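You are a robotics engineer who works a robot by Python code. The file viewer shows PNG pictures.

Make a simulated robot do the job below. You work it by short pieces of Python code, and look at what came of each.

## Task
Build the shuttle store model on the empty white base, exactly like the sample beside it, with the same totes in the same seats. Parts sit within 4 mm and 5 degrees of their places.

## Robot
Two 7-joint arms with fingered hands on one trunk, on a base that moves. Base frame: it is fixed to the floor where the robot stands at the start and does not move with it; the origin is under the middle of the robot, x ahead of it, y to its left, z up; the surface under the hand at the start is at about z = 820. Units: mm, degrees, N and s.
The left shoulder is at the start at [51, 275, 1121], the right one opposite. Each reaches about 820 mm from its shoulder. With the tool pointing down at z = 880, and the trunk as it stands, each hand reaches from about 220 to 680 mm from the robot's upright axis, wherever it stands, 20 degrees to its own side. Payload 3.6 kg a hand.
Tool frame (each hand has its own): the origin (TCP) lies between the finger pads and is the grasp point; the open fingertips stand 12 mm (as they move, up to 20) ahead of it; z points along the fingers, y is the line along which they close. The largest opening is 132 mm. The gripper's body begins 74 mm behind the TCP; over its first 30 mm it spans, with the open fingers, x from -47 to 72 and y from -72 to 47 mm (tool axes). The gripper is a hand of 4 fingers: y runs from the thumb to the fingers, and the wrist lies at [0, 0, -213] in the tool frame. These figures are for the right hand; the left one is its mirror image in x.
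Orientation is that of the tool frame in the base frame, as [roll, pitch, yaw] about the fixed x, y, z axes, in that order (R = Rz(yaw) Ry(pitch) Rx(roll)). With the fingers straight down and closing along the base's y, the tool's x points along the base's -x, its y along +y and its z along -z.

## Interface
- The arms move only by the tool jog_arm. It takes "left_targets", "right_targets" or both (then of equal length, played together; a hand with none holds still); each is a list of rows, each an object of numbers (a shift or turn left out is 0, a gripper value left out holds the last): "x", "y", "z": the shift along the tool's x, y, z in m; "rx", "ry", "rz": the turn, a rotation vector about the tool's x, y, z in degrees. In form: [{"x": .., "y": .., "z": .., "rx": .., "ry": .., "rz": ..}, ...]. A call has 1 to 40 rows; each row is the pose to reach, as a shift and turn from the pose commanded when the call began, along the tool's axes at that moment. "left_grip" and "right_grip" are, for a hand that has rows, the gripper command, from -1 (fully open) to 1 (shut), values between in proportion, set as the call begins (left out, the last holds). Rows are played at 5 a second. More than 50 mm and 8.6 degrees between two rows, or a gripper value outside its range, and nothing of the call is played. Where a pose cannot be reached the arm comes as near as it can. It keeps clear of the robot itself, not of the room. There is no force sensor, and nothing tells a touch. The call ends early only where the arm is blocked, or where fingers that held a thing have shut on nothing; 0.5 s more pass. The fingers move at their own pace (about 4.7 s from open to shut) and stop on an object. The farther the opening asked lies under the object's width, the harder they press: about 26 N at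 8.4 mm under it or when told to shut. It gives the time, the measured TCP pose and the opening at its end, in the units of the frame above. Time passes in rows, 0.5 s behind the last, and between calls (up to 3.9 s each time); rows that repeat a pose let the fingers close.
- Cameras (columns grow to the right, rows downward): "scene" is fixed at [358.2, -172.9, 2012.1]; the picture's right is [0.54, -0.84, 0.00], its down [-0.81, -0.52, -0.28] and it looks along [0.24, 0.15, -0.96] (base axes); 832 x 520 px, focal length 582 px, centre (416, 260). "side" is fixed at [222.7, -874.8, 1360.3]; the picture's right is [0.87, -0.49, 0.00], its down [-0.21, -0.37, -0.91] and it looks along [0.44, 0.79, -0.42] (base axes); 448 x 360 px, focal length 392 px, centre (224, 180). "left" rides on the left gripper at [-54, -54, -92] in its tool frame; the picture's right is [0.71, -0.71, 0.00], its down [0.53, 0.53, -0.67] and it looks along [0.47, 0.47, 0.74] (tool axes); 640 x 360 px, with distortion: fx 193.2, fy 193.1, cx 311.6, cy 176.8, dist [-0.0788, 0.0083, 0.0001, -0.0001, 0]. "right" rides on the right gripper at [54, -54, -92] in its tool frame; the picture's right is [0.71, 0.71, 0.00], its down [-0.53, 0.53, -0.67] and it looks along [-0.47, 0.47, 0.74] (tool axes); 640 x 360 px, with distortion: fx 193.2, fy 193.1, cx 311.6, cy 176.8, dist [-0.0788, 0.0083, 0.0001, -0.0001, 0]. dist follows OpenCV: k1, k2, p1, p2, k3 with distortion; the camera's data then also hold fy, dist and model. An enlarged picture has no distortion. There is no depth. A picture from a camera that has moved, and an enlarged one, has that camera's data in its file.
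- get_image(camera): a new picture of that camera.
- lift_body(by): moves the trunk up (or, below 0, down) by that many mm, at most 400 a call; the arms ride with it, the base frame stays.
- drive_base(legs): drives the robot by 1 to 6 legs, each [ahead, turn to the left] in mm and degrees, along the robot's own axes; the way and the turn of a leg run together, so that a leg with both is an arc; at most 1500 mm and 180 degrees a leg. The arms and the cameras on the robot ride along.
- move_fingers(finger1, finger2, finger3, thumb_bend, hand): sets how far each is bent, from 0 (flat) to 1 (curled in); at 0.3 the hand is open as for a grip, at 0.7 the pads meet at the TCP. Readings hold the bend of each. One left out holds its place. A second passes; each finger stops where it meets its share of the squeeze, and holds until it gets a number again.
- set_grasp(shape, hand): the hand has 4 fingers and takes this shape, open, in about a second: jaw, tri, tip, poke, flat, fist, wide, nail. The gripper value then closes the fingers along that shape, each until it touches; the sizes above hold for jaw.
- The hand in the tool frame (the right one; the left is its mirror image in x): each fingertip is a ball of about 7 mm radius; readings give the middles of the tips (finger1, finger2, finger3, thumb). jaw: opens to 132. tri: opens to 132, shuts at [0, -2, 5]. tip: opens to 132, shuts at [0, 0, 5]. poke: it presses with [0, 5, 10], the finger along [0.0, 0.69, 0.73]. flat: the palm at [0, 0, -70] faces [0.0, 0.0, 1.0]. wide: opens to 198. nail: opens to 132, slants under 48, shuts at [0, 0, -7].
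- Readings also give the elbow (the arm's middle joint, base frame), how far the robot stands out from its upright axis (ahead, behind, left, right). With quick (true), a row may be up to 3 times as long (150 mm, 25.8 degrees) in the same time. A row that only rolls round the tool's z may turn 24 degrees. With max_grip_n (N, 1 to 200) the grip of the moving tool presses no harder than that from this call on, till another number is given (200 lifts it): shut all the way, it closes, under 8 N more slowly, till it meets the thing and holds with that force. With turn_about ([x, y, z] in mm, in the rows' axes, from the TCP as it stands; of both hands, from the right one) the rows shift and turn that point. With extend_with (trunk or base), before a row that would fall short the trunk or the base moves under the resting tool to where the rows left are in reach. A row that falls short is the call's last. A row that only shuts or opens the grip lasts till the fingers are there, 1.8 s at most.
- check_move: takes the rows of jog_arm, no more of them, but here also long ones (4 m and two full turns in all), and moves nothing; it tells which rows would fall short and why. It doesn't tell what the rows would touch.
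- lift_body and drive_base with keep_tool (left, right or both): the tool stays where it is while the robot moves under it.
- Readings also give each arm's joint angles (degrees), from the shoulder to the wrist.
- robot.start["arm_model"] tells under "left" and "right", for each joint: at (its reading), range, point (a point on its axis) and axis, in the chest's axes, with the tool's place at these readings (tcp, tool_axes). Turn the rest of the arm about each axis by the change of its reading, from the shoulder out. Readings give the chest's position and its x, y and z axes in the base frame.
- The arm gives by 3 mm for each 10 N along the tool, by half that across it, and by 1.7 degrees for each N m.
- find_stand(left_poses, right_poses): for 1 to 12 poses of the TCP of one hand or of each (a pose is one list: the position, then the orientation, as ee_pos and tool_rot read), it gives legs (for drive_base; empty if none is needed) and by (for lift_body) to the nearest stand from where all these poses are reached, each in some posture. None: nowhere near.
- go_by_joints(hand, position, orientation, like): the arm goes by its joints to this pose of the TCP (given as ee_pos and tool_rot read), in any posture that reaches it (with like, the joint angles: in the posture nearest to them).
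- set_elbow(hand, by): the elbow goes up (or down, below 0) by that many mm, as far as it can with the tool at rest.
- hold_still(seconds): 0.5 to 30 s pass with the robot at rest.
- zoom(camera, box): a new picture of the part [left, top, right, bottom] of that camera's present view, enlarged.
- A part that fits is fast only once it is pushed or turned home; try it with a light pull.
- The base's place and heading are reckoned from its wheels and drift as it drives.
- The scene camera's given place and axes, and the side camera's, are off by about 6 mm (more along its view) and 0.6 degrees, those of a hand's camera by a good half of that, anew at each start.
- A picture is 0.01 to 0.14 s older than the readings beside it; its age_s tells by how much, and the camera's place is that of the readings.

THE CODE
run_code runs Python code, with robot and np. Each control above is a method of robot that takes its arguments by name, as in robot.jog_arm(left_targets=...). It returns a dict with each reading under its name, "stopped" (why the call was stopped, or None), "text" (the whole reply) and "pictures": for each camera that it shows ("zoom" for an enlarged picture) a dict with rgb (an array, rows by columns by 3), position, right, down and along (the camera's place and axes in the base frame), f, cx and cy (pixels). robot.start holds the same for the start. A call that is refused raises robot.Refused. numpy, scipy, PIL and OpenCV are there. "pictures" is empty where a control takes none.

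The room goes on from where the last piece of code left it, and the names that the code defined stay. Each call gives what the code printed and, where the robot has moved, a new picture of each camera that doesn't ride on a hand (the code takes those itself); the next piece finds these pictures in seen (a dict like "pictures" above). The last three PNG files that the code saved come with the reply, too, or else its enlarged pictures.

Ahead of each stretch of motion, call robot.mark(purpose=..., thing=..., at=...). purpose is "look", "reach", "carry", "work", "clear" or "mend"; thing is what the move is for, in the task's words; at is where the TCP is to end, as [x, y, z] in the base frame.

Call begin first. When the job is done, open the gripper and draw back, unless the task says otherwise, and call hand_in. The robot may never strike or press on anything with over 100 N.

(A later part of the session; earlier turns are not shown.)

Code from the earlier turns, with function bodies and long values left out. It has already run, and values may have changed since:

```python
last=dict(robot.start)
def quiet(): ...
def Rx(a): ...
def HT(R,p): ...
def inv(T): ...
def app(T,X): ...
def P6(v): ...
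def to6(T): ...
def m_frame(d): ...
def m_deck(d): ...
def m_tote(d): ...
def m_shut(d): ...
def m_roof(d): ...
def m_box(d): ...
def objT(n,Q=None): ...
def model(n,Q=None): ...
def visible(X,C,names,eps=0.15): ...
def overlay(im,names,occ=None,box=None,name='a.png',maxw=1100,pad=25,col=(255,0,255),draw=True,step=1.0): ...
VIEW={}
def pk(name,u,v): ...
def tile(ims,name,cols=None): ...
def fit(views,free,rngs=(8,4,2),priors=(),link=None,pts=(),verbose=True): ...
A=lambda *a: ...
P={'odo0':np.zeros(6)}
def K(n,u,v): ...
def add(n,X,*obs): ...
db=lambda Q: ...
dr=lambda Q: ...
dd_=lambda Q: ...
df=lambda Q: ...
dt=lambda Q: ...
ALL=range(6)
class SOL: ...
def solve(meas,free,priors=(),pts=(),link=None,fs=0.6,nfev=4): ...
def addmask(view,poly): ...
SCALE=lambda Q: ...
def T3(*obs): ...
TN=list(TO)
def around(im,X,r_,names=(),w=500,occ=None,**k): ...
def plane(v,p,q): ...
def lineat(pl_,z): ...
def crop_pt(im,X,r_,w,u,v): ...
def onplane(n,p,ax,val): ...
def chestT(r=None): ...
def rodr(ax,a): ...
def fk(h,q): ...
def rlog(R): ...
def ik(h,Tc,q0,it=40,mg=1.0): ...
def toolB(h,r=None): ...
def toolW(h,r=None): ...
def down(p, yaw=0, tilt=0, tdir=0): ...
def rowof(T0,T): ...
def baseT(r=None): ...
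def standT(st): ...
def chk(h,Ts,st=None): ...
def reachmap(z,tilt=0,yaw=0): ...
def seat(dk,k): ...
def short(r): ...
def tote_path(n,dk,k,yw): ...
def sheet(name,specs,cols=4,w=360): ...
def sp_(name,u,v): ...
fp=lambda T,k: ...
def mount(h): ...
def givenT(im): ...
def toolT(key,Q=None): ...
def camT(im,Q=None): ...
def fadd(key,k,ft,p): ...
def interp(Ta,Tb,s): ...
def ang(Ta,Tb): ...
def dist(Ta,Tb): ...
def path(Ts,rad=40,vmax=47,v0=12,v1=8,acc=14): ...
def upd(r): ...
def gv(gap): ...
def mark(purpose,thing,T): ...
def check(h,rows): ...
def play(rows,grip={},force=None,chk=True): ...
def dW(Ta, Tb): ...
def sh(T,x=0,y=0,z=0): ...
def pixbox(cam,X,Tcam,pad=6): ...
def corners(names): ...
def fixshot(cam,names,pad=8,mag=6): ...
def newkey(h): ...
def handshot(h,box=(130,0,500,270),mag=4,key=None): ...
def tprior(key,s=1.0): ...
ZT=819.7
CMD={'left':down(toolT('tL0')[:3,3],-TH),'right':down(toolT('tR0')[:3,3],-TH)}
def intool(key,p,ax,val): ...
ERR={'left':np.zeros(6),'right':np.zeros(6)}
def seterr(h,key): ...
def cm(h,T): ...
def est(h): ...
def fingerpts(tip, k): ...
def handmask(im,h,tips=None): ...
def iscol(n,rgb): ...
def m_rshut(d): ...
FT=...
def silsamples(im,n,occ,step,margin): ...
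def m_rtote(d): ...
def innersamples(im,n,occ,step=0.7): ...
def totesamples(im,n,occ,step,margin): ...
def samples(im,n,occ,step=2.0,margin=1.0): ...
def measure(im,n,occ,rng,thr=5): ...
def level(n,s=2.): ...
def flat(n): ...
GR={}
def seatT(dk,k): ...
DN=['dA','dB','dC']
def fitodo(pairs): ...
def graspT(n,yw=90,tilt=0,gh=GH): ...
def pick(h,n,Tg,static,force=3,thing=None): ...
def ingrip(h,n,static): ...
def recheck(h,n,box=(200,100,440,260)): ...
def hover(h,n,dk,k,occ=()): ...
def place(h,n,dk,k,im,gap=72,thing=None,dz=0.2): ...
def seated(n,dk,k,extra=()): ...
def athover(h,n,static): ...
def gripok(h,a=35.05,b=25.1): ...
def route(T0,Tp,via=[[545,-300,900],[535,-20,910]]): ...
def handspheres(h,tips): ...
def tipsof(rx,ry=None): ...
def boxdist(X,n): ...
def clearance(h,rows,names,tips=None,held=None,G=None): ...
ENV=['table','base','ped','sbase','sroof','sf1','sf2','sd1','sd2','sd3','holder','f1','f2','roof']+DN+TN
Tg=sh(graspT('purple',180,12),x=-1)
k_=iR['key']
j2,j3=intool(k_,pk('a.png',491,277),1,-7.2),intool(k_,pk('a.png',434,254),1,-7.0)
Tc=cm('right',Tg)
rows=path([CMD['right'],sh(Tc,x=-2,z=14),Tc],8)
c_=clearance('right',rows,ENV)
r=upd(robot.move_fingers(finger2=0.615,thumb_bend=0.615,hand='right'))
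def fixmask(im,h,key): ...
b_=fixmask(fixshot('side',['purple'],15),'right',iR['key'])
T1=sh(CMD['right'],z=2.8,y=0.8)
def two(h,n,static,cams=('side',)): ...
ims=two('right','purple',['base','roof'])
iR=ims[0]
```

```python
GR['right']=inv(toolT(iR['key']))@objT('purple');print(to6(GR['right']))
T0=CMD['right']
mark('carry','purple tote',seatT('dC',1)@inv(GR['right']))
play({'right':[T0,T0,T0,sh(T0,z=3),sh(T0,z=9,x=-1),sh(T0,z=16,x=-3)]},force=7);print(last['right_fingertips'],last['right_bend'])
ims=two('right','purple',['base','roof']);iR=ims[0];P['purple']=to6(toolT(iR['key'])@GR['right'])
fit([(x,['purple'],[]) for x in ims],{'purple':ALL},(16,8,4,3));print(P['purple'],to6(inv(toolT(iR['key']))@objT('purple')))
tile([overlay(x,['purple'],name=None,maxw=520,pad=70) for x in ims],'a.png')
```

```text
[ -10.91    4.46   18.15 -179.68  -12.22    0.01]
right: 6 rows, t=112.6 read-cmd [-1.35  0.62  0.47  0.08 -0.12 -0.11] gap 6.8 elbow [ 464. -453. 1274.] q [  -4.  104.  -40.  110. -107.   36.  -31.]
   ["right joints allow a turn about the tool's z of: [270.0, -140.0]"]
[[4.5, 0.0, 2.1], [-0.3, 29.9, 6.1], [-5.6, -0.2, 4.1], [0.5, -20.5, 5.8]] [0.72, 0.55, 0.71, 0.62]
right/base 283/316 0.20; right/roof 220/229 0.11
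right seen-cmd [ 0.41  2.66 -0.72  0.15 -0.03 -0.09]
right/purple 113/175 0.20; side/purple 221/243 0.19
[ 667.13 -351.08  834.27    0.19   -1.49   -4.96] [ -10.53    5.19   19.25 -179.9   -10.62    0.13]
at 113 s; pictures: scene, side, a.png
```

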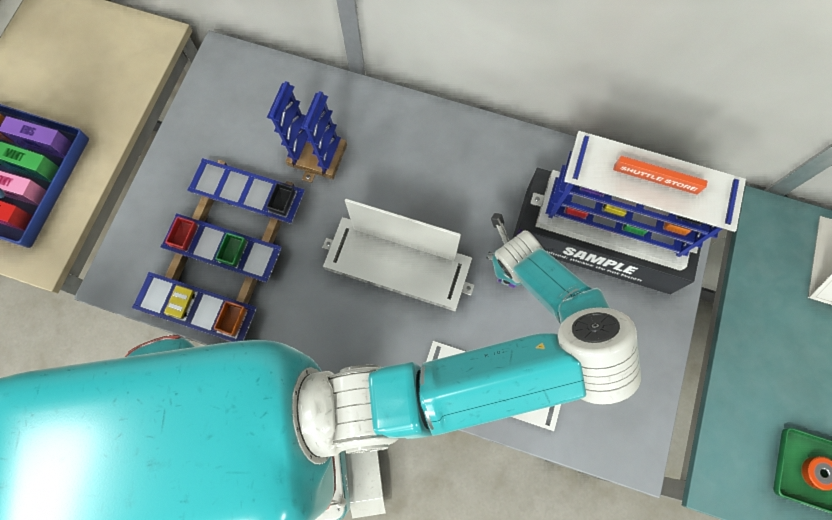

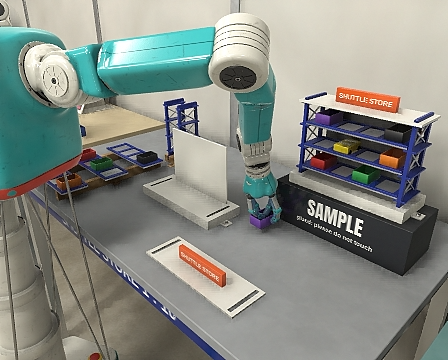

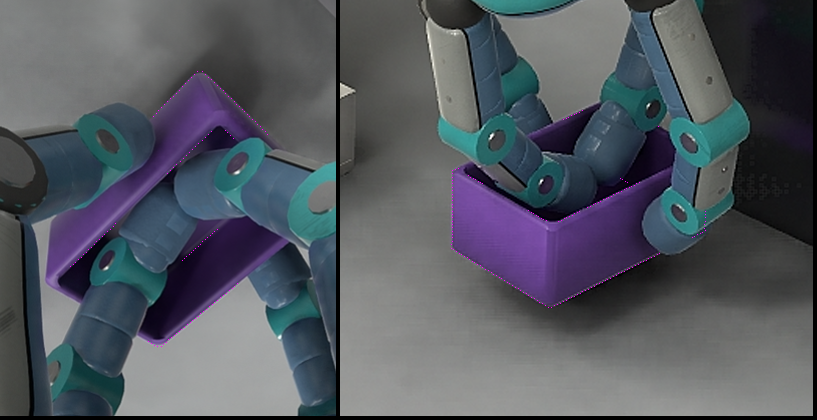

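```python
GR['right']=inv(toolT(iR['key']))@objT('purple')
r=upd(robot.move_fingers(finger2=0.575,hand='right'));print(r['clock'],r['right_fingertips'],r['right_bend'])
ims=two('right','purple',['base','roof']);iR=ims[0];P['purple']=to6(toolT(iR['key'])@GR['right'])
fit([(x,['purple'],[]) for x in ims],{'purple':ALL},(16,8,4,3));print(P['purple'],to6(inv(toolT(iR['key']))@objT('purple')))
tile([overlay(x,['purple'],name=None,maxw=420,pad=50) for x in ims],'a.png')
```

```text
113.8 [[4.5, 0.0, 2.1], [0.2, 30.9, 4.7], [-5.6, -0.2, 4.1], [0.5, -20.5, 5.8]] [0.72, 0.56, 0.71, 0.62]
right/base 282/316 0.21; right/roof 218/228 0.11
right seen-cmd [ 0.53  2.5  -0.83  0.13 -0.03 -0.1 ]
right/purple 109/187 0.12; side/purple 210/220 0.20
[ 667.2  -351.13  834.35   -2.47   -1.56   -5.49] [-10.55   5.07  19.05 177.35 -10.55   0.66]
at 114 s; pictures: scene, side, a.png
```

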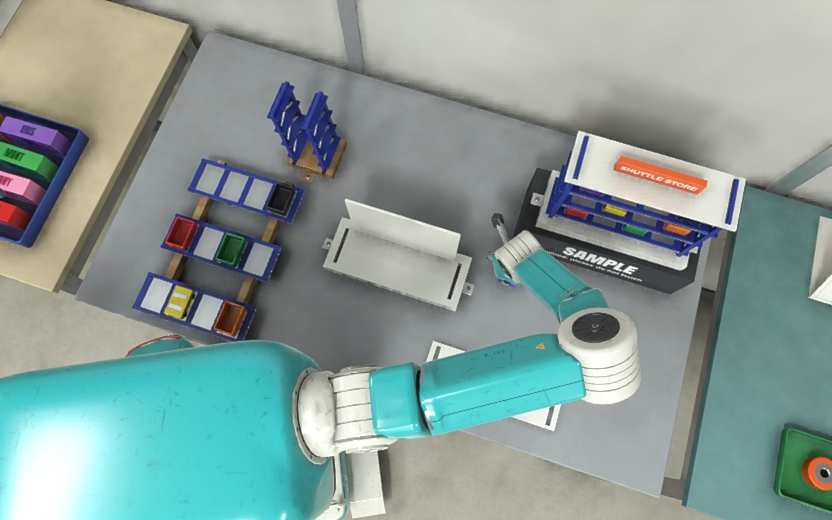

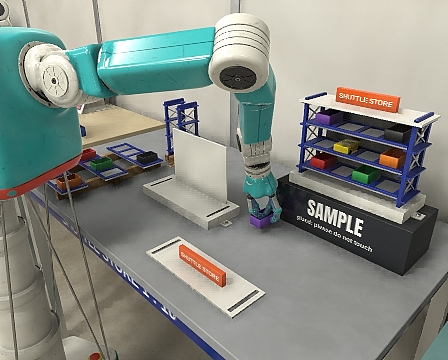

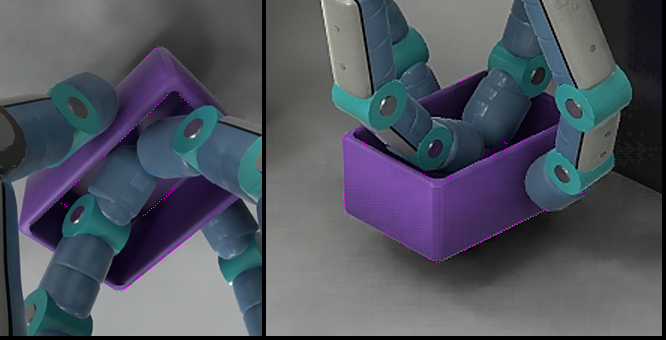

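```python
GR['right']=inv(toolT(iR['key']))@objT('purple')
T0=CMD['right'];T1=HT(T0[:3,:3],[575,-345,T0[2,3]+3])
rows=path([T0,T1],v0=8);clearance('right',rows,ENV,held='purple',G=GR['right'])
play({'right':rows});print(last['right_fingertips'],last['right_bend'])
P['purple']=to6(est('right')@GR['right'])
ims=two('right','purple',['base','roof']);iR=ims[0];P['purple']=to6(toolT(iR['key'])@GR['right'])
fit([(x,['purple'],[]) for x in ims],{'purple':ALL},(16,8,4,3));print(P['purple'],to6(inv(toolT(iR['key']))@objT('purple')))
tile([overlay(x,['purple'],name=None,maxw=420,pad=50) for x in ims],'a.png')
```

```text
hand clear {'table': 22.6, 'ped': 25.1}
load clear {'table': 13.9, 'ped': 38.5}
right: 8 rows, t=116.6 read-cmd [-0.19  1.18 -1.03  0.08 -0.12 -0.11] gap 6.0 elbow [ 455. -439. 1335.] q [ -14.  115.  -48.  128. -141.   25.    6.]
   ["right joints allow a turn about the tool's z of: [170.0, -210.0]"]
[[4.5, 0.0, 2.1], [0.2, 30.9, 4.7], [-5.6, -0.2, 4.1], [-0.4, -20.0, 6.1]] [0.72, 0.56, 0.71, 0.62]
right/base 163/173 0.21; right/roof 251/287 0.13
right seen-cmd [ 0.99  0.76 -0.29  0.13 -0.05 -0.1 ]
right/purple 118/177 0.19; side/purple 195/223 0.25
[ 568.82 -349.57  838.17   -1.39   -0.63   -5.29] [-10.86   5.93  18.7  178.46 -11.5    0.47]
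at 117 s; pictures: scene, side, a.png
```

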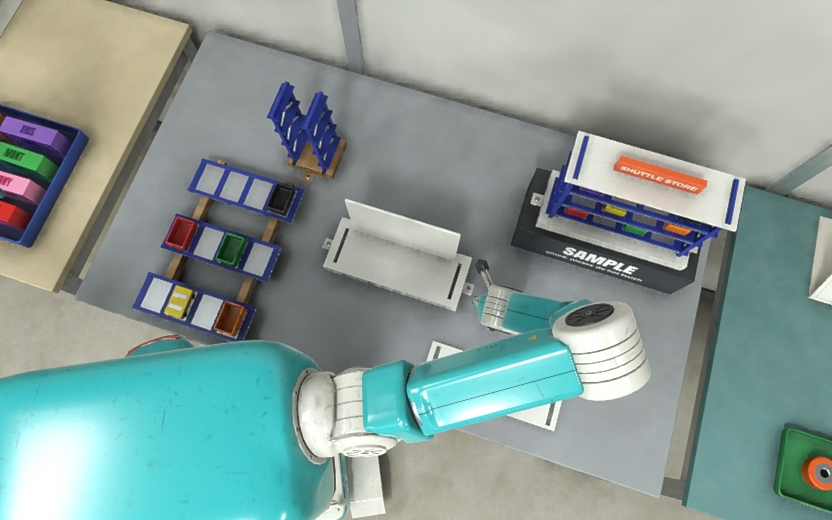

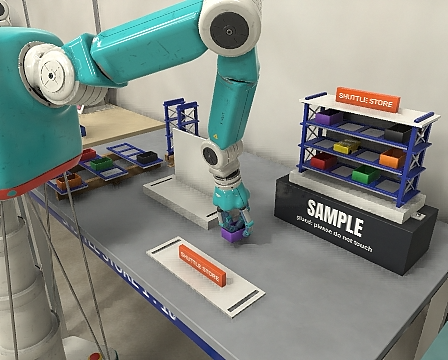

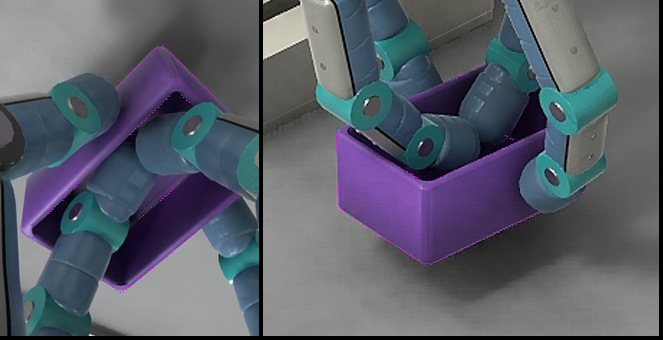

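```python
GR['right']=inv(toolT(iR['key']))@objT('purple')
ERR['right']=A(-0.2,1.9,0.2,0.25,0.15,0.1)
T0=CMD['right'];Tp=cm('right',seatT('dC',1)@inv(GR['right']));Rm=down([0,0,0],180,3)[:3,:3]
rows=path([T0,HT(Rm,[550,-335,895]),HT(Rm,[550,-200,900]),HT(Rm,[550,60,920]),sh(Tp,z=52),sh(Tp,z=10)],[25,40,80,30],v0=8)
c1,c2=clearance('right',rows,ENV,held='purple',G=GR['right']);t_=check('right',rows+[Tp]);print(len(rows),t_)
assert 'every' in t_ and c1['base']>10
play({'right':rows})
iR=hover('right','purple','dC',1)
```

```text
hand clear {'table': 28.6, 'base': 30.2, 'dC': 15.5, 'black': 35.6}
load clear {'table': 21.7, 'base': 28.8, 'dC': 7.1, 'green': 29.6, 'black': 24.1}
25 every row is in reach
right: 25 rows, t=122.4 read-cmd [ 0.13  1.07  1.07 -0.22  0.06  0.06] gap 6.0 elbow [ 519.   57. 1153.] q [  79.   -5.  -65.   28. -120.   76.  -15.]
   ["right joints allow a turn about the tool's z of: [190.0, -160.0]"]
right/dA 14/41 0.41; right/dB 115/221 0.52; right/dC 173/310 0.32
right seen-cmd [ 0.42  0.67  0.68 -0.12  0.15  0.15]
by grip vs seat [ 0.63 -1.37 10.52 -0.37 -0.    0.06] [[4.5, 0.0, 2.1], [0.2, 30.9, 4.7], [-5.6, -0.2, 4.1], [-0.4, -20.0, 6.1]]
right/purple 153/181 0.15
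seen vs seat [ 0.98 -1.34 10.53 -0.28 -0.2   0.22]
a.png origin 0 0 scale 0.540
at 122 s; pictures: scene, side, a.png
```

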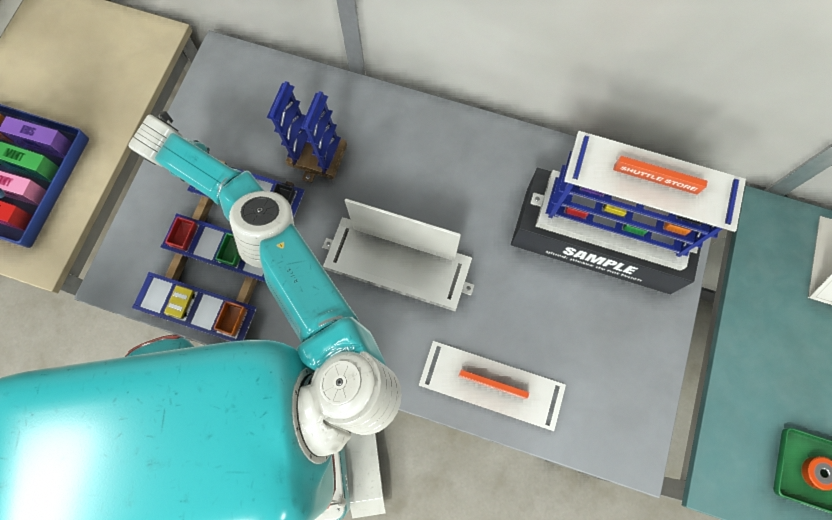

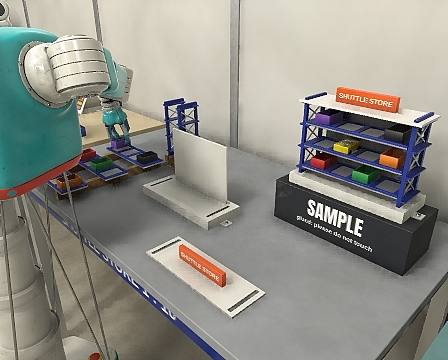

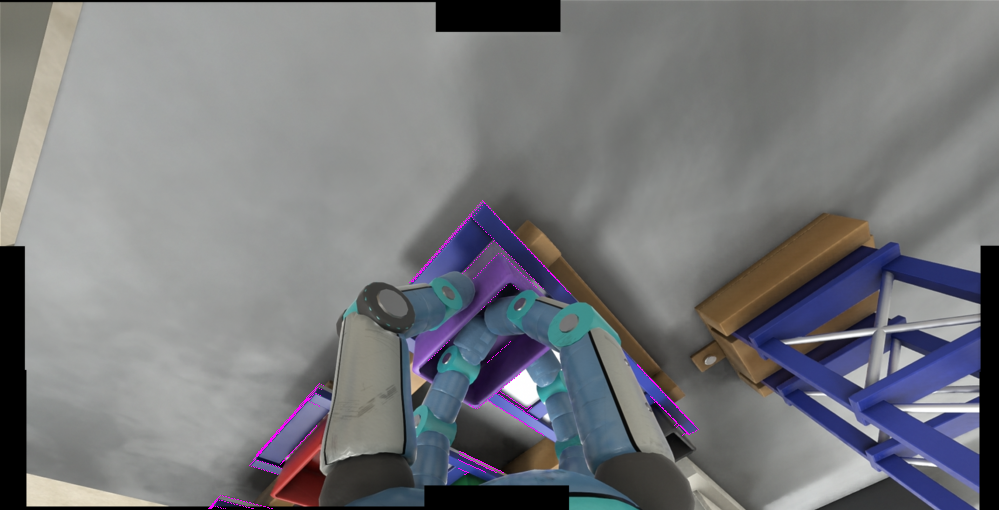

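```python
place('right','purple','dC',1,iR,gap=None,dz=0.2)
r=upd(robot.move_fingers(finger2=0.51,thumb_bend=0.55,hand='right'));print(r['clock'],r['right_fingertips'],r['right_bend'])
tp=np.array(r['right_fingertips']);assert tp[1,1]-tp[3,1]>55
T0=CMD['right'];T1=HT(interp(T0,down([0,0,0],90),0.55)[:3,:3],[665,240,1085])
mark('clear','purple tote',T1)
rows=path([T0,sh(T0,x=-4,z=60),T1],35,v0=8,v1=14);c_=clearance('right',rows[3:],ENV);assert c_['f1']>15
play({'right':rows},force=30)
r=upd(robot.set_grasp(shape='tip',hand='right'));print(r['clock'],r['right_fingertips'],r['right_bend'],r['right_finger_gap'])
o=seated('purple','dC',1)
iR=handshot('right',(0,0,640,330),3)
tile(o+[overlay(iR,[],name=None,maxw=800)],'a.png')
```

```text
right: 3 rows, t=123.5 read-cmd [ 0.05 -0.16  0.8  -0.05  0.16  0.29] gap 6.0 elbow [ 511.   63. 1146.] q [  78.   -6.  -66.   26. -120.   75.  -16.]
   ["right joints allow a turn about the tool's z of: [20.0, -160.0]"]
124.5 [[4.5, 0.0, 2.1], [0.0, 37.0, 5.2], [-5.6, -0.2, 4.1], [0.2, -31.0, 4.9]] [0.72, 0.51, 0.71, 0.54]
hand clear {'purple': 34.6}
right: 14 rows, t=127.7 read-cmd [-1.13  0.05 -0.3   0.18 -0.03 -0.19] gap 17.0 elbow [ 608.  -36. 1239.] q [  87.   22.  -58.   69. -102.  104.   47.]
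   ["right joints allow a turn about the tool's z of: [130.0, -220.0]"]
128.6 [[93.7, -0.3, -5.8], [-0.1, 71.1, 4.4], [-91.5, -0.5, -5.9], [-0.4, -70.7, 5.8]] [0.09, 0.31, 0.1, 0.32] 124.1
deck moved [-0.   -0.04  0.    0.    0.    0.  ]
scene/purple 394/560 0.33; side/purple 316/406 0.27
purple vs seat [-0.47  0.83 -0.09 -0.25 -0.08  0.14]
at 129 s; pictures: scene, side, a.png
```

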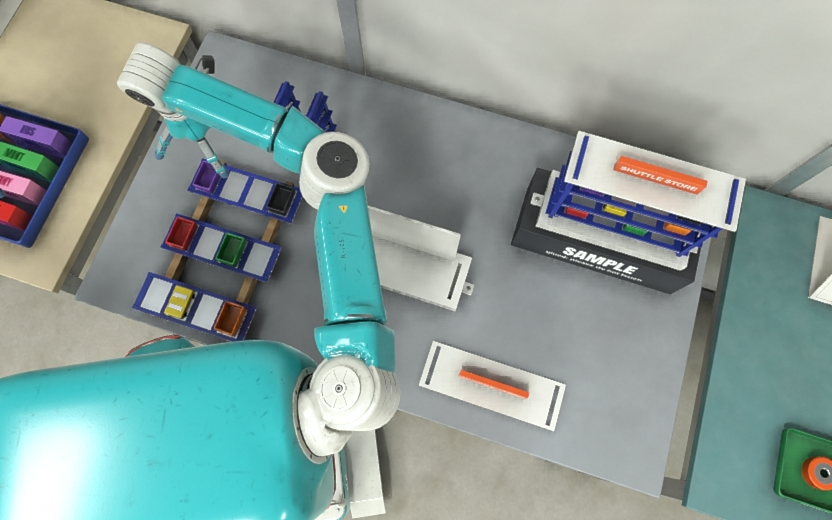

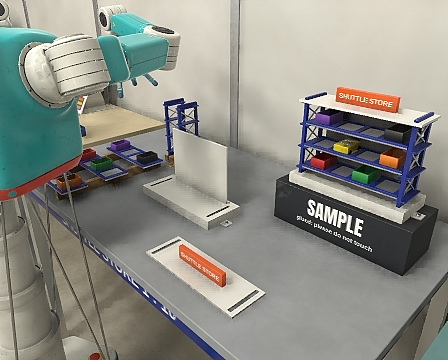

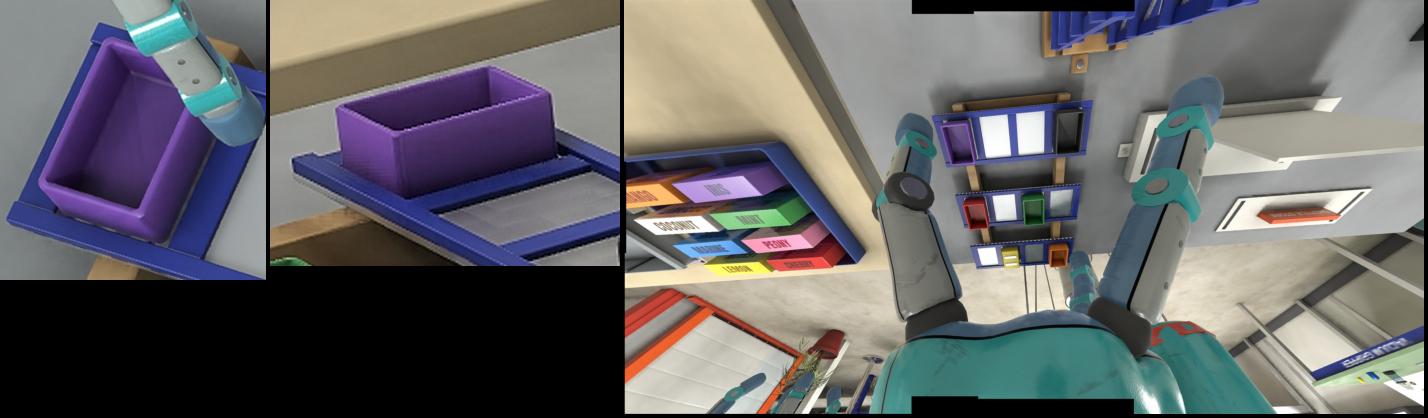

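```python
P['purple'][2]=seatT('dC',1)[2,3];P['purple'][3:5]=0
fit([(iR,['base','roof','f1','f2']+DN,TN)],{iR['key']:ALL},(8,4,2),[tprior(iR['key'])]);seterr('right',iR['key'])
VIEW['t']=(iR,0,0,800/iR['rgb'].shape[1]);j2,j3=intool(iR['key'],pk('t',1156-624,187),1,-7.2),intool(iR['key'],pk('t',1180-624,122),1,-7);print(j2,j3)
FT[0]=np.vstack([FT[0],[93.5,j2[0],j2[2],j3[0],j3[2]]])
KEEP=[iR]
def frameGrasp(n,dep=14.5): return down(app(objT(n),[0,0,-dep])+[0,0,5],90+P[n][5])
Tg=frameGrasp('f2');Tc=cm('right',Tg)
rows=path([CMD['right'],sh(Tc,z=55),sh(Tc,z=24)],25)
TIPF=tipsof(96,56);TIPF[0][2]=TIPF[2][2]=-7
clearance('right',rows+[Tg],ENV,tips=TIPF)
mark('reach','side frame',Tg)
play({'right':rows},{'right':gv(98)});print(last['right_fingertips'])
iR=handshot('right',(0,0,640,300),3)
fit([(iR,['base','f1','f2']+DN,TN+['holder'])],{iR['key']:ALL},(12,6,3,2),[tprior(iR['key'])]);seterr('right',iR['key'])
overlay(iR,['base','f1','f2']+DN,occ=ENV,name='a.png',box=[0,0,9999,9999],maxw=1400)
```

```text
right/base 240/351 0.33; right/roof 688/721 0.18; right/f1 162/328 0.69; right/f2 195/286 0.36; right/dA 578/708 0.26; right/dB 597/766 0.28; right/dC 464/781 0.40
right seen-cmd [ 0.32  0.32 -0.16  0.29  0.07 -0.1 ]
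[ 63.9   -7.2  -43.99] [ 82.2   -7.   -23.51]
hand clear {'f1': 7.7, 'f2': 8.3}
right: 13 rows, t=131.7 read-cmd [ 0.46 -0.4  -0.58  0.19 -0.13 -0.06] gap 97.5 elbow [ 635. -129. 1230.] q [ 81.  40. -60.  59. -98.  98.  61.]
   ["right joints allow a turn about the tool's z of: [110.0, -230.0]"]
[[91.8, -0.2, -6.4], [0.4, 55.9, 5.2], [-96.6, 0.4, -10.0], [0.1, -55.9, 5.2]]
right/base 267/281 0.13; right/f1 357/466 0.37; right/f2 576/788 0.44; right/dA 133/168 0.19; right/dB 487/603 0.19; right/dC 334/466 0.24
right seen-cmd [ 1.1   0.58  0.01  0.34 -0.07 -0.02]
a.png origin 0 0 scale 0.644
at 132 s; pictures: scene, side, a.png
```

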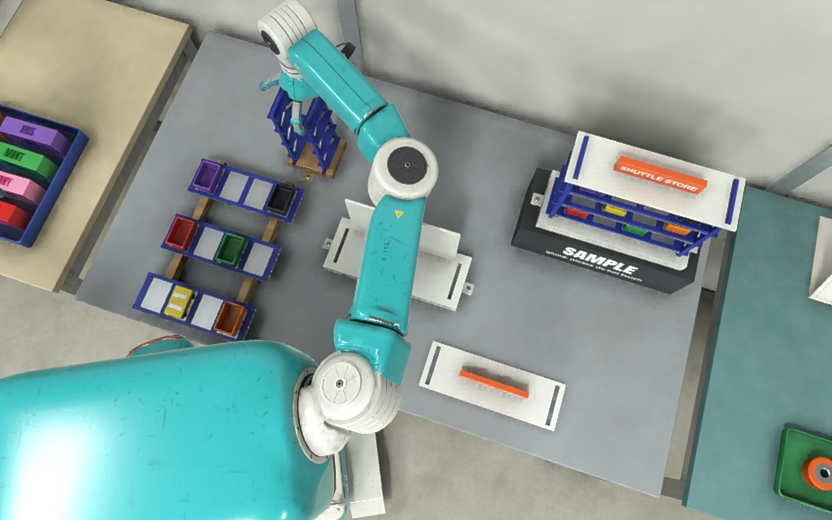

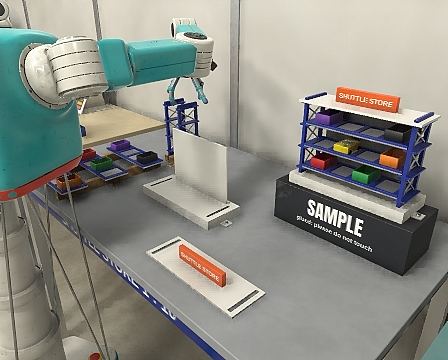

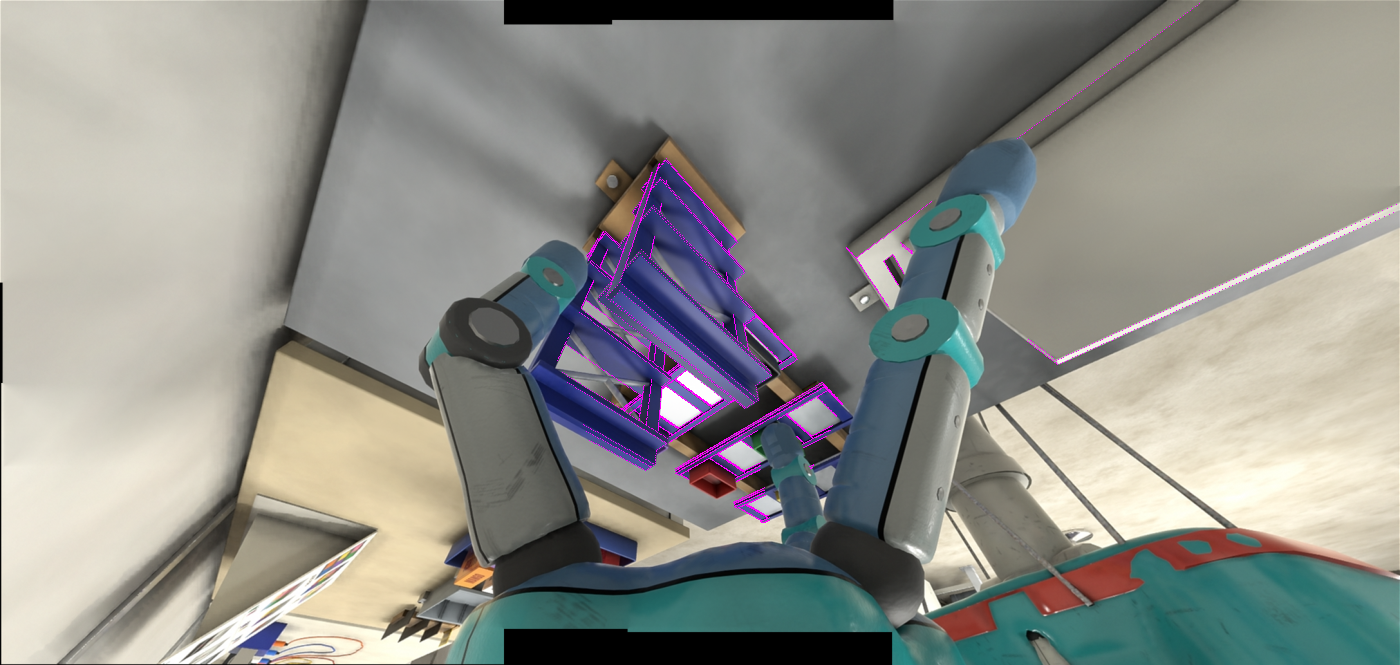

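```python
KEEP.append(iR)
Tc=cm('right',Tg)
play({'right':path([CMD['right'],Tc])})
play({'right':[Tc]},{'right':1},force=6);print(last['right_fingertips'],last['right_bend'])
def heldfit(h,n,static,cams=('side','scene'),box=(150,30,640,270),mag=4,pred=True,rngs=(10,5,3,2),occ=None,show=True,pad=30):
    im=handshot(h,box,mag);key=im['key'];occ=[e for e in ENV if e!='table'] if occ is None else occ
    if pred:P[n]=to6(toolT(key)@GR[h])
    fit([(im,static,occ)],{key:ALL},(10,5,2),[tprior(key)],verbose=False)
    if pred:P[n]=to6(toolT(key)@GR[h])
    ims=[im]+[fixmask(fixshot(c_,[n],10),h,key) for c_ in cams];p0=P[n].copy();pr=(n,p0,[3,3,3,3,3,3])
    fit([(x,[n],occ) for x in ims],{n:ALL},rngs,[pr],verbose=False)
    s=fit([(im,static,occ)]+[(x,[n],occ) for x in ims],{n:ALL,key:ALL},(2,),[pr,tprior(key)]);seterr(h,key)
    G=inv(toolT(key))@objT(n);print(n,P[n],'in tool',to6(G))
    if pred: print('change in hand',to6(inv(GR[h])@G))
    GR[h]=G
    if show: tile([overlay(x,[n],occ=occ,name=None,maxw=620,pad=pad) for x in ims],'a.png')
    return ims
ims=heldfit('right','f2',['base','f1']+DN,pred=False)
```

```text
right: 3 rows, t=132.7 read-cmd [ 1.6   0.49  0.29  0.14 -0.27  0.02] gap 97.5 elbow [ 636. -129. 1220.] q [ 79.  39. -60.  60. -99.  96.  61.]
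   ["right joints allow a turn about the tool's z of: [110.0, -230.0]"]
right: 1 rows, t=134.6 read-cmd [ 1.52  1.85  2.09  0.24 -0.27  0.02] gap 75.3 elbow [ 635. -131. 1218.] q [ 79.  39. -60.  60. -99.  96.  61.]
   ["right joints allow a turn about the tool's z of: [110.0, -230.0]"]
[[87.2, -0.1, -2.0], [-0.1, 42.3, 5.4], [-88.7, -0.4, -5.1], [-0.6, -45.9, 4.3]] [0.15, 0.48, 0.13, 0.46]
right/base 178/185 0.17; right/f1 240/300 0.38; right/dA 109/141 0.29; right/dB 312/434 0.29; right/dC 247/390 0.24; right/f2 502/727 0.49; side/f2 447/475 0.15; scene/f2 520/684 0.46
right seen-cmd [ 1.88  1.28  0.34  0.36 -0.2   0.1 ]
f2 [ 802.26  106.32 1035.58   -1.67    0.7    -0.1 ] in tool [  0.27  -1.85  -9.52 178.31  -0.83 -89.86]
at 135 s; pictures: scene, side, a.png
```

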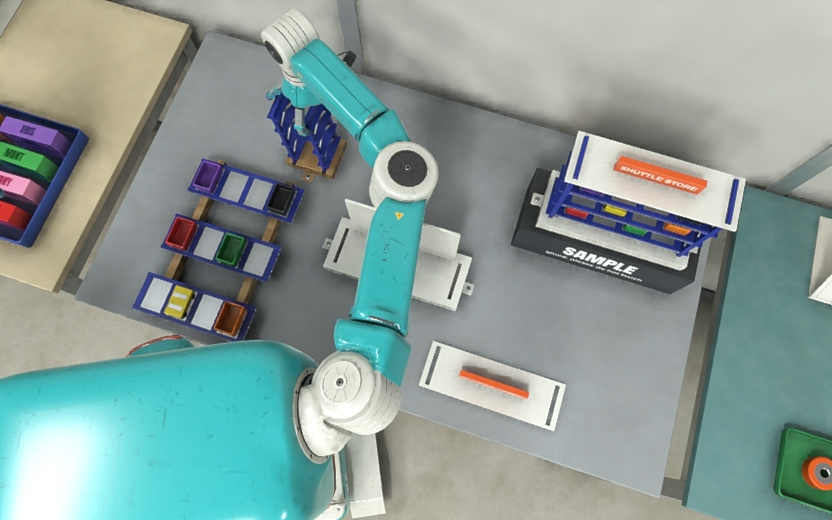

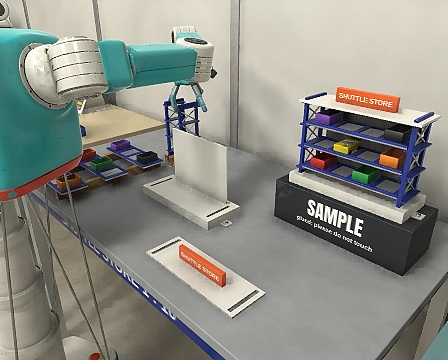

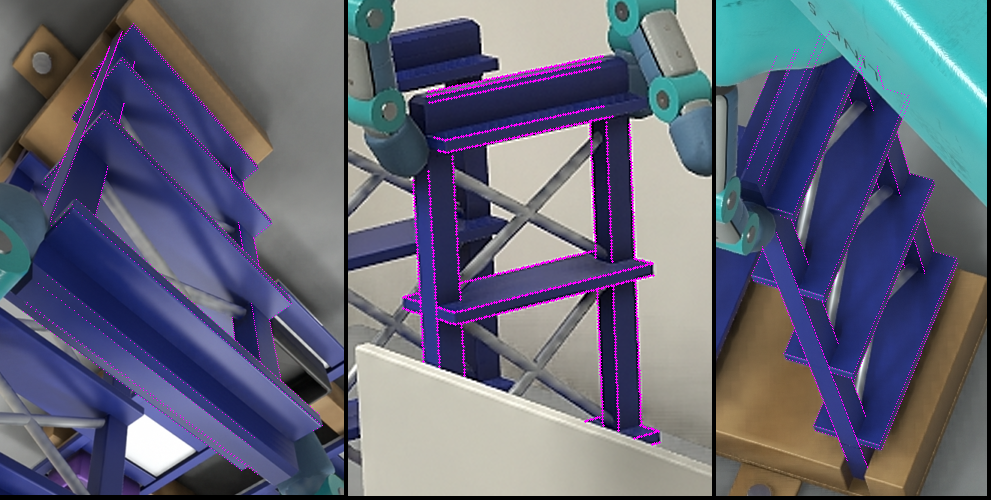

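```python
def slotT(s): return objT('base')@HT(np.eye(3),[0,125*s,190])
mark('carry','side frame',slotT(-1)@inv(GR['right']))
T0=CMD['right']
play({'right':[sh(T0,z=3),sh(T0,z=7,y=0.2),sh(T0,z=11,y=0.3)]});print(last['right_fingertips'],last['right_bend'])
ims=heldfit('right','f2',['base','f1']+DN,show=False);quiet()
```

```text
right: 3 rows, t=135.6 read-cmd [-0.03  0.69  0.39  0.24 -0.37  0.02] gap 75.3 elbow [ 635. -132. 1221.] q [ 80.  39. -60.  60. -98.  97.  61.]
   ["right joints allow a turn about the tool's z of: [110.0, -230.0]"]
[[77.8, -1.0, 2.7], [-0.1, 42.3, 5.4], [-75.9, 0.2, 2.9], [-0.6, -45.9, 4.3]] [0.24, 0.48, 0.27, 0.46]
right/base 71/181 0.70; right/f1 38/268 1.06; right/dA 107/139 0.58; right/dB 289/418 0.35; right/dC 186/368 0.17; right/f2 462/735 0.51; side/f2 292/523 0.42; scene/f2 312/697 0.69
right seen-cmd [ 1.42  1.66  1.68  0.14 -0.31  0.07]
f2 [ 802.21  107.4  1047.08   -2.      0.96    0.03] in tool [ -0.1   -2.28  -8.68 178.2   -1.19 -90.03]
change in hand [ 0.44  0.4  -0.82 -0.11  0.36  0.18]
at 136 s; pictures: scene, side, q.png
```

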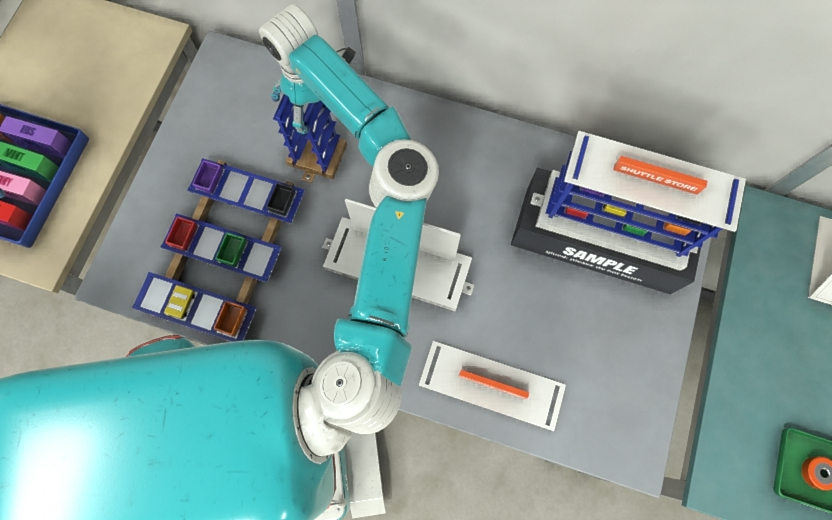

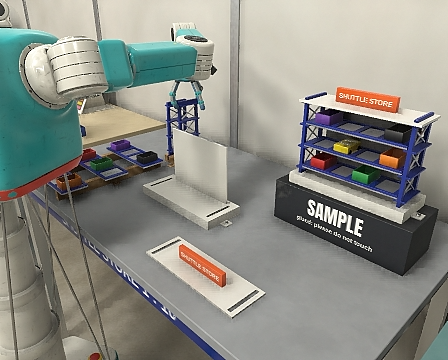

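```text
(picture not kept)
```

```python
key=ims[0]['key']
a_=fixmask(fixshot('side',['f1','f2'],25),'right',key);b_=fixmask(fixshot('scene',['f1','f2'],15),'right',key)
best=None;f1o=P['f1'].copy();foot=app(objT('f1'),[0,0,-212])
for ro in np.arange(-2,3.6,0.5):
    P['f1']=np.r_[foot+Rx(ro)@[0,0,212],ro,0,0];ms=[measure(x,'f1',['f1','f2','base','holder'],2) for x in(a_,b_)];n_=sum(len(m['idx']) for m in ms)
    if best is None or n_>best[0]:best=(n_,P['f1'].copy())
P['f1']=best[1]
fit([(x,['f1','f2'],['base','holder']) for x in(a_,b_)],{'f1':ALL,'f2':ALL},(5,3,2));print(P['f1'],P['f2'])
tile([overlay(x,['f1','f2'],occ=['f1','f2','base'],name=None,maxw=750,pad=90,draw=False) for x in(a_,b_)],'a.png')
```

```text
side/f1 491/546 0.16; side/f2 475/518 0.14; scene/f1 480/512 0.33; scene/f2 551/701 0.36
[ 799.58  163.07 1035.19    1.92   -0.02   -0.1 ] [ 801.45  106.52 1046.     -1.66    0.65   -0.1 ]
at 136 s; pictures: a.png
```

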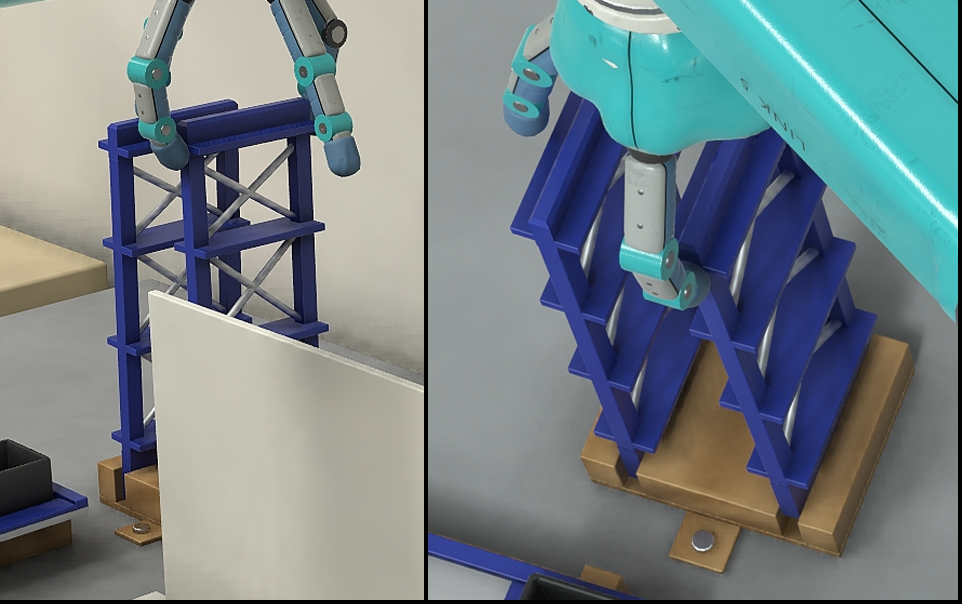

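```python
fit([(ims[0],['base','f1','f2']+DN,ENV[1:]),(a_,['f2'],['f1','base']),(b_,['f2'],['f1','holder'])],{key:ALL,'f2':ALL},(6,3,2),[tprior(key)],verbose=False);seterr('right',key)
GR['right']=inv(toolT(key))@objT('f2');print(to6(GR['right']))
T0=CMD['right'];Tp=cm('right',slotT(-1)@inv(GR['right']));R1=Tp[:3,:3];zc=Tp[2,3]+48
rows=path([T0,sh(T0,z=36,y=0.8),HT(R1,[745,70,zc]),HT(R1,[585,55,zc]),HT(R1,[590,-215,zc]),sh(Tp,z=27)],[12,30,60,25],v0=14)
c1,c2=clearance('right',rows[2:],ENV,held='f2',G=GR['right']);print(len(rows),[round(T[2,3]-T0[2,3],1) for T in rows[:5]])
assert c2['base']>4 and c2['holder']>3
play({'right':rows});print(last['right_fingertips'],last['right_bend'])
ims=heldfit('right','f2',['base','roof'],box=(100,0,640,270))
print('foot vs slot',app(inv(objT('base'))@objT('f2'),[[-40,0,-212],[40,0,-212]]))
```

```text
right seen-cmd [ 0.66  1.6   2.18  0.19 -0.49  0.09]
[  0.88  -2.21  -7.08 178.62  -0.96 -89.88]
hand clear {'base': 35.0, 'f1': 28.6}
load clear {'table': 26.9, 'base': 2.5, 'holder': 28.8}
18 [np.float64(11.0), np.float64(29.9), np.float64(36.6), np.float64(37.3), np.float64(37.5)]
Traceback (most recent call last):
  File "code72", line 7, in <module>
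    assert c2['base']>4 and c2['holder']>3
           ^^^^^^^^^^^^^^^^^^^^^^^^^^^^^^^
AssertionError
at 136 s; pictures: none, as the robot has not moved
```

```python
r=robot.get_image(camera='right');print({k:v for k,v in r.items() if k!='pictures'})
ims=heldfit('right','f2',['base','f1']+DN,pred=False,show=False)
overlay(ims[0],['base','f1','f2']+DN,occ=ENV,name='a.png',box=[0,0,9999,9999],maxw=1200)
```

```text
{'stopped': None, 'text': 'taken', 'taken': ''}
right/base 172/178 0.16; right/f1 233/333 0.30; right/dA 106/138 0.38; right/dB 310/416 0.28; right/dC 205/320 0.25; right/f2 523/733 0.44; side/f2 479/516 0.15; scene/f2 544/691 0.43
right seen-cmd [ 1.02  1.25 -0.13  0.42 -0.23  0.08]
f2 [ 801.5   106.56 1045.98   -1.63    0.65   -0.06] in tool [  0.29  -1.96  -9.4  178.29  -0.81 -89.92]
a.png origin 0 0 scale 0.529
at 136 s; pictures: a.png
```

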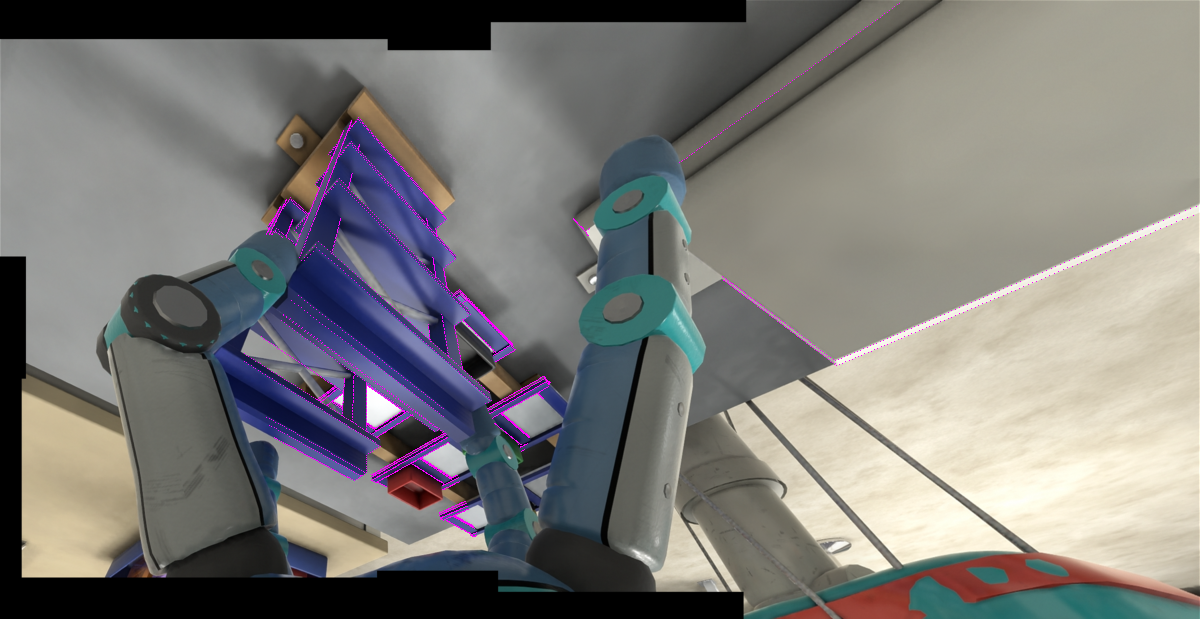

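```python
ERR['right']=A(0.4,1.4,-0.2,0.25,0,0.05)
T0=CMD['right'];Tp=cm('right',slotT(-1)@inv(GR['right']));R1=Tp[:3,:3];zc=Tp[2,3]+48
rows=path([T0,sh(T0,z=36,y=0.8),HT(R1,[745,70,zc]),HT(R1,[585,55,zc]),HT(R1,[590,-215,zc]),sh(Tp,z=27.5)],[12,30,60,25],v0=12)
c1,c2=clearance('right',rows[2:],ENV,held='f2',G=GR['right'])
assert c2['base']>4 and c2['holder']>3
play({'right':rows});print(last['right_fingertips'],last['right_bend'])
ims=heldfit('right','f2',['base','roof'],box=(100,0,640,270))
def footerr(n,s):
    F=app(inv(objT('base'))@objT(n),[[-40,0,-212],[40,0,-212]])-[[-40,125*s,0],[40,125*s,0]];print('foot ends vs slot',F.ravel());return F
footerr('f2',-1)
```

```text
hand clear {'base': 35.8, 'f1': 28.7}
load clear {'table': 30.2, 'base': 3.2, 'holder': 31.1}
Traceback (most recent call last):
  File "code74", line 6, in <module>
    assert c2['base']>4 and c2['holder']>3
           ^^^^^^^^^^^^^^^^^^^^^^^^^^^^^^^
AssertionError
at 136 s; pictures: none, as the robot has not moved
```

```python
rows=path([T0,sh(T0,z=36,y=0.8),HT(R1,[745,70,zc]),HT(R1,[585,55,zc]),HT(R1,[585,-240,zc]),sh(Tp,z=27.5,x=-1)],[12,30,60,25],v0=12)
c1,c2=clearance('right',rows[2:-1],ENV,held='f2',G=GR['right'])
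play({'right':rows});print(last['right_fingertips'],last['right_bend'])
ims=heldfit('right','f2',['base','roof'],box=(100,0,640,270))
def footerr(n,s):
    F=app(inv(objT('base'))@objT(n),[[-40,0,-212],[40,0,-212]])-[[-40,125*s,0],[40,125*s,0]];print('foot ends vs slot',F.ravel());return F
footerr('f2',-1)
```

```text
hand clear {'base': 39.7, 'f1': 28.7}
load clear {'table': 34.4, 'base': 7.9, 'holder': 31.1}
right: 19 rows, t=139.7 read-cmd [0.43 1.76 0.76 0.04 0.01 0.06] gap 83.2 elbow [ 410. -434. 1381.] q [ 42. 125. -53. 133. -70.  64.  50.]
   ["right joints allow a turn about the tool's z of: [140.0, -220.0]"]
[[77.8, -1.0, 2.7], [-0.1, 42.3, 5.4], [-75.9, 0.0, 3.7], [-0.6, -45.9, 4.3]] [0.24, 0.48, 0.28, 0.43]
right/base 234/402 0.21; right/roof 478/508 0.19; right/f2 503/735 0.52; side/f2 796/914 0.26; scene/f2 154/361 0.31
right seen-cmd [ 1.46  1.38 -0.14  0.13  0.11  0.09]
f2 [ 609.17 -244.73 1063.25   -0.14   -0.16   -0.08] in tool [  0.23  -1.88  -9.64 178.27  -0.54 -89.84]
change in hand [-0.09  0.05  0.24 -0.02 -0.26 -0.08]
foot ends vs slot [ 0.57 -0.44  5.68  0.57 -0.49  5.9 ]
at 140 s; pictures: scene, side, a.png
```

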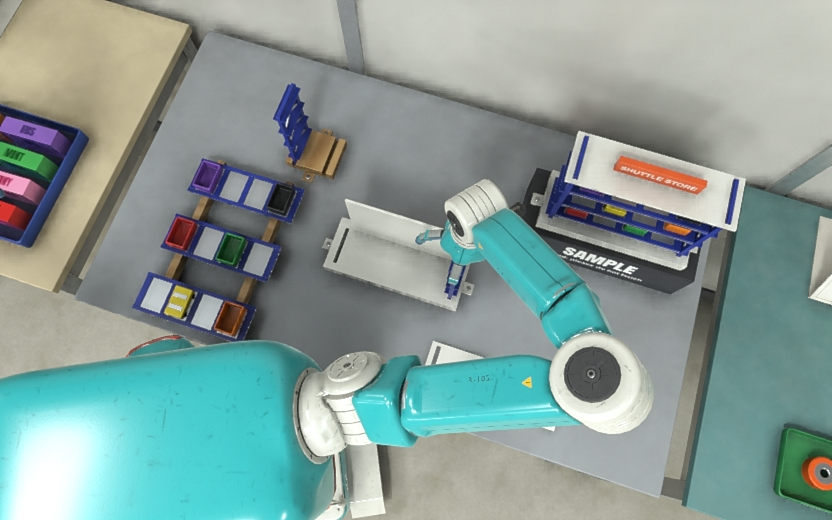

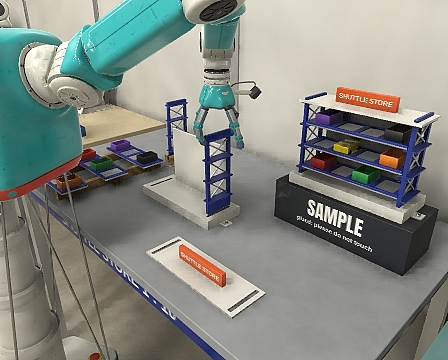

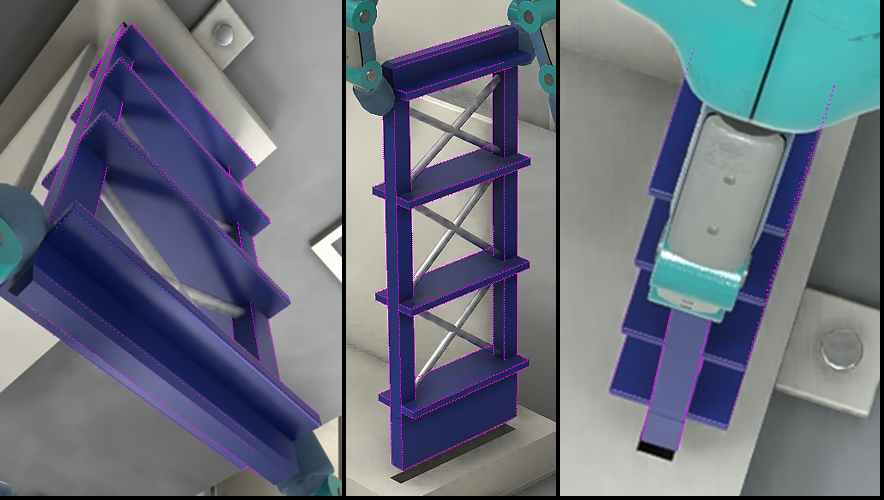

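```python
KEEP.append(ims[0])
Fw=lambda n,x:app(objT(n),[x,0,-211])
sheet('a.png',[(ims[1],Fw('f2',-36),12),(ims[1],Fw('f2',36),12),(ims[2],Fw('f2',-40),10),(ims[0],Fw('f2',40),10),
 (ims[1],Fw('f2',-36),12,['f2','base']),(ims[1],Fw('f2',36),12,['f2','base']),(ims[2],Fw('f2',-40),10,['f2','base']),(ims[0],Fw('f2',40),10,['f2','base'])],4,330)
```

```text
at 140 s; pictures: a.png
```

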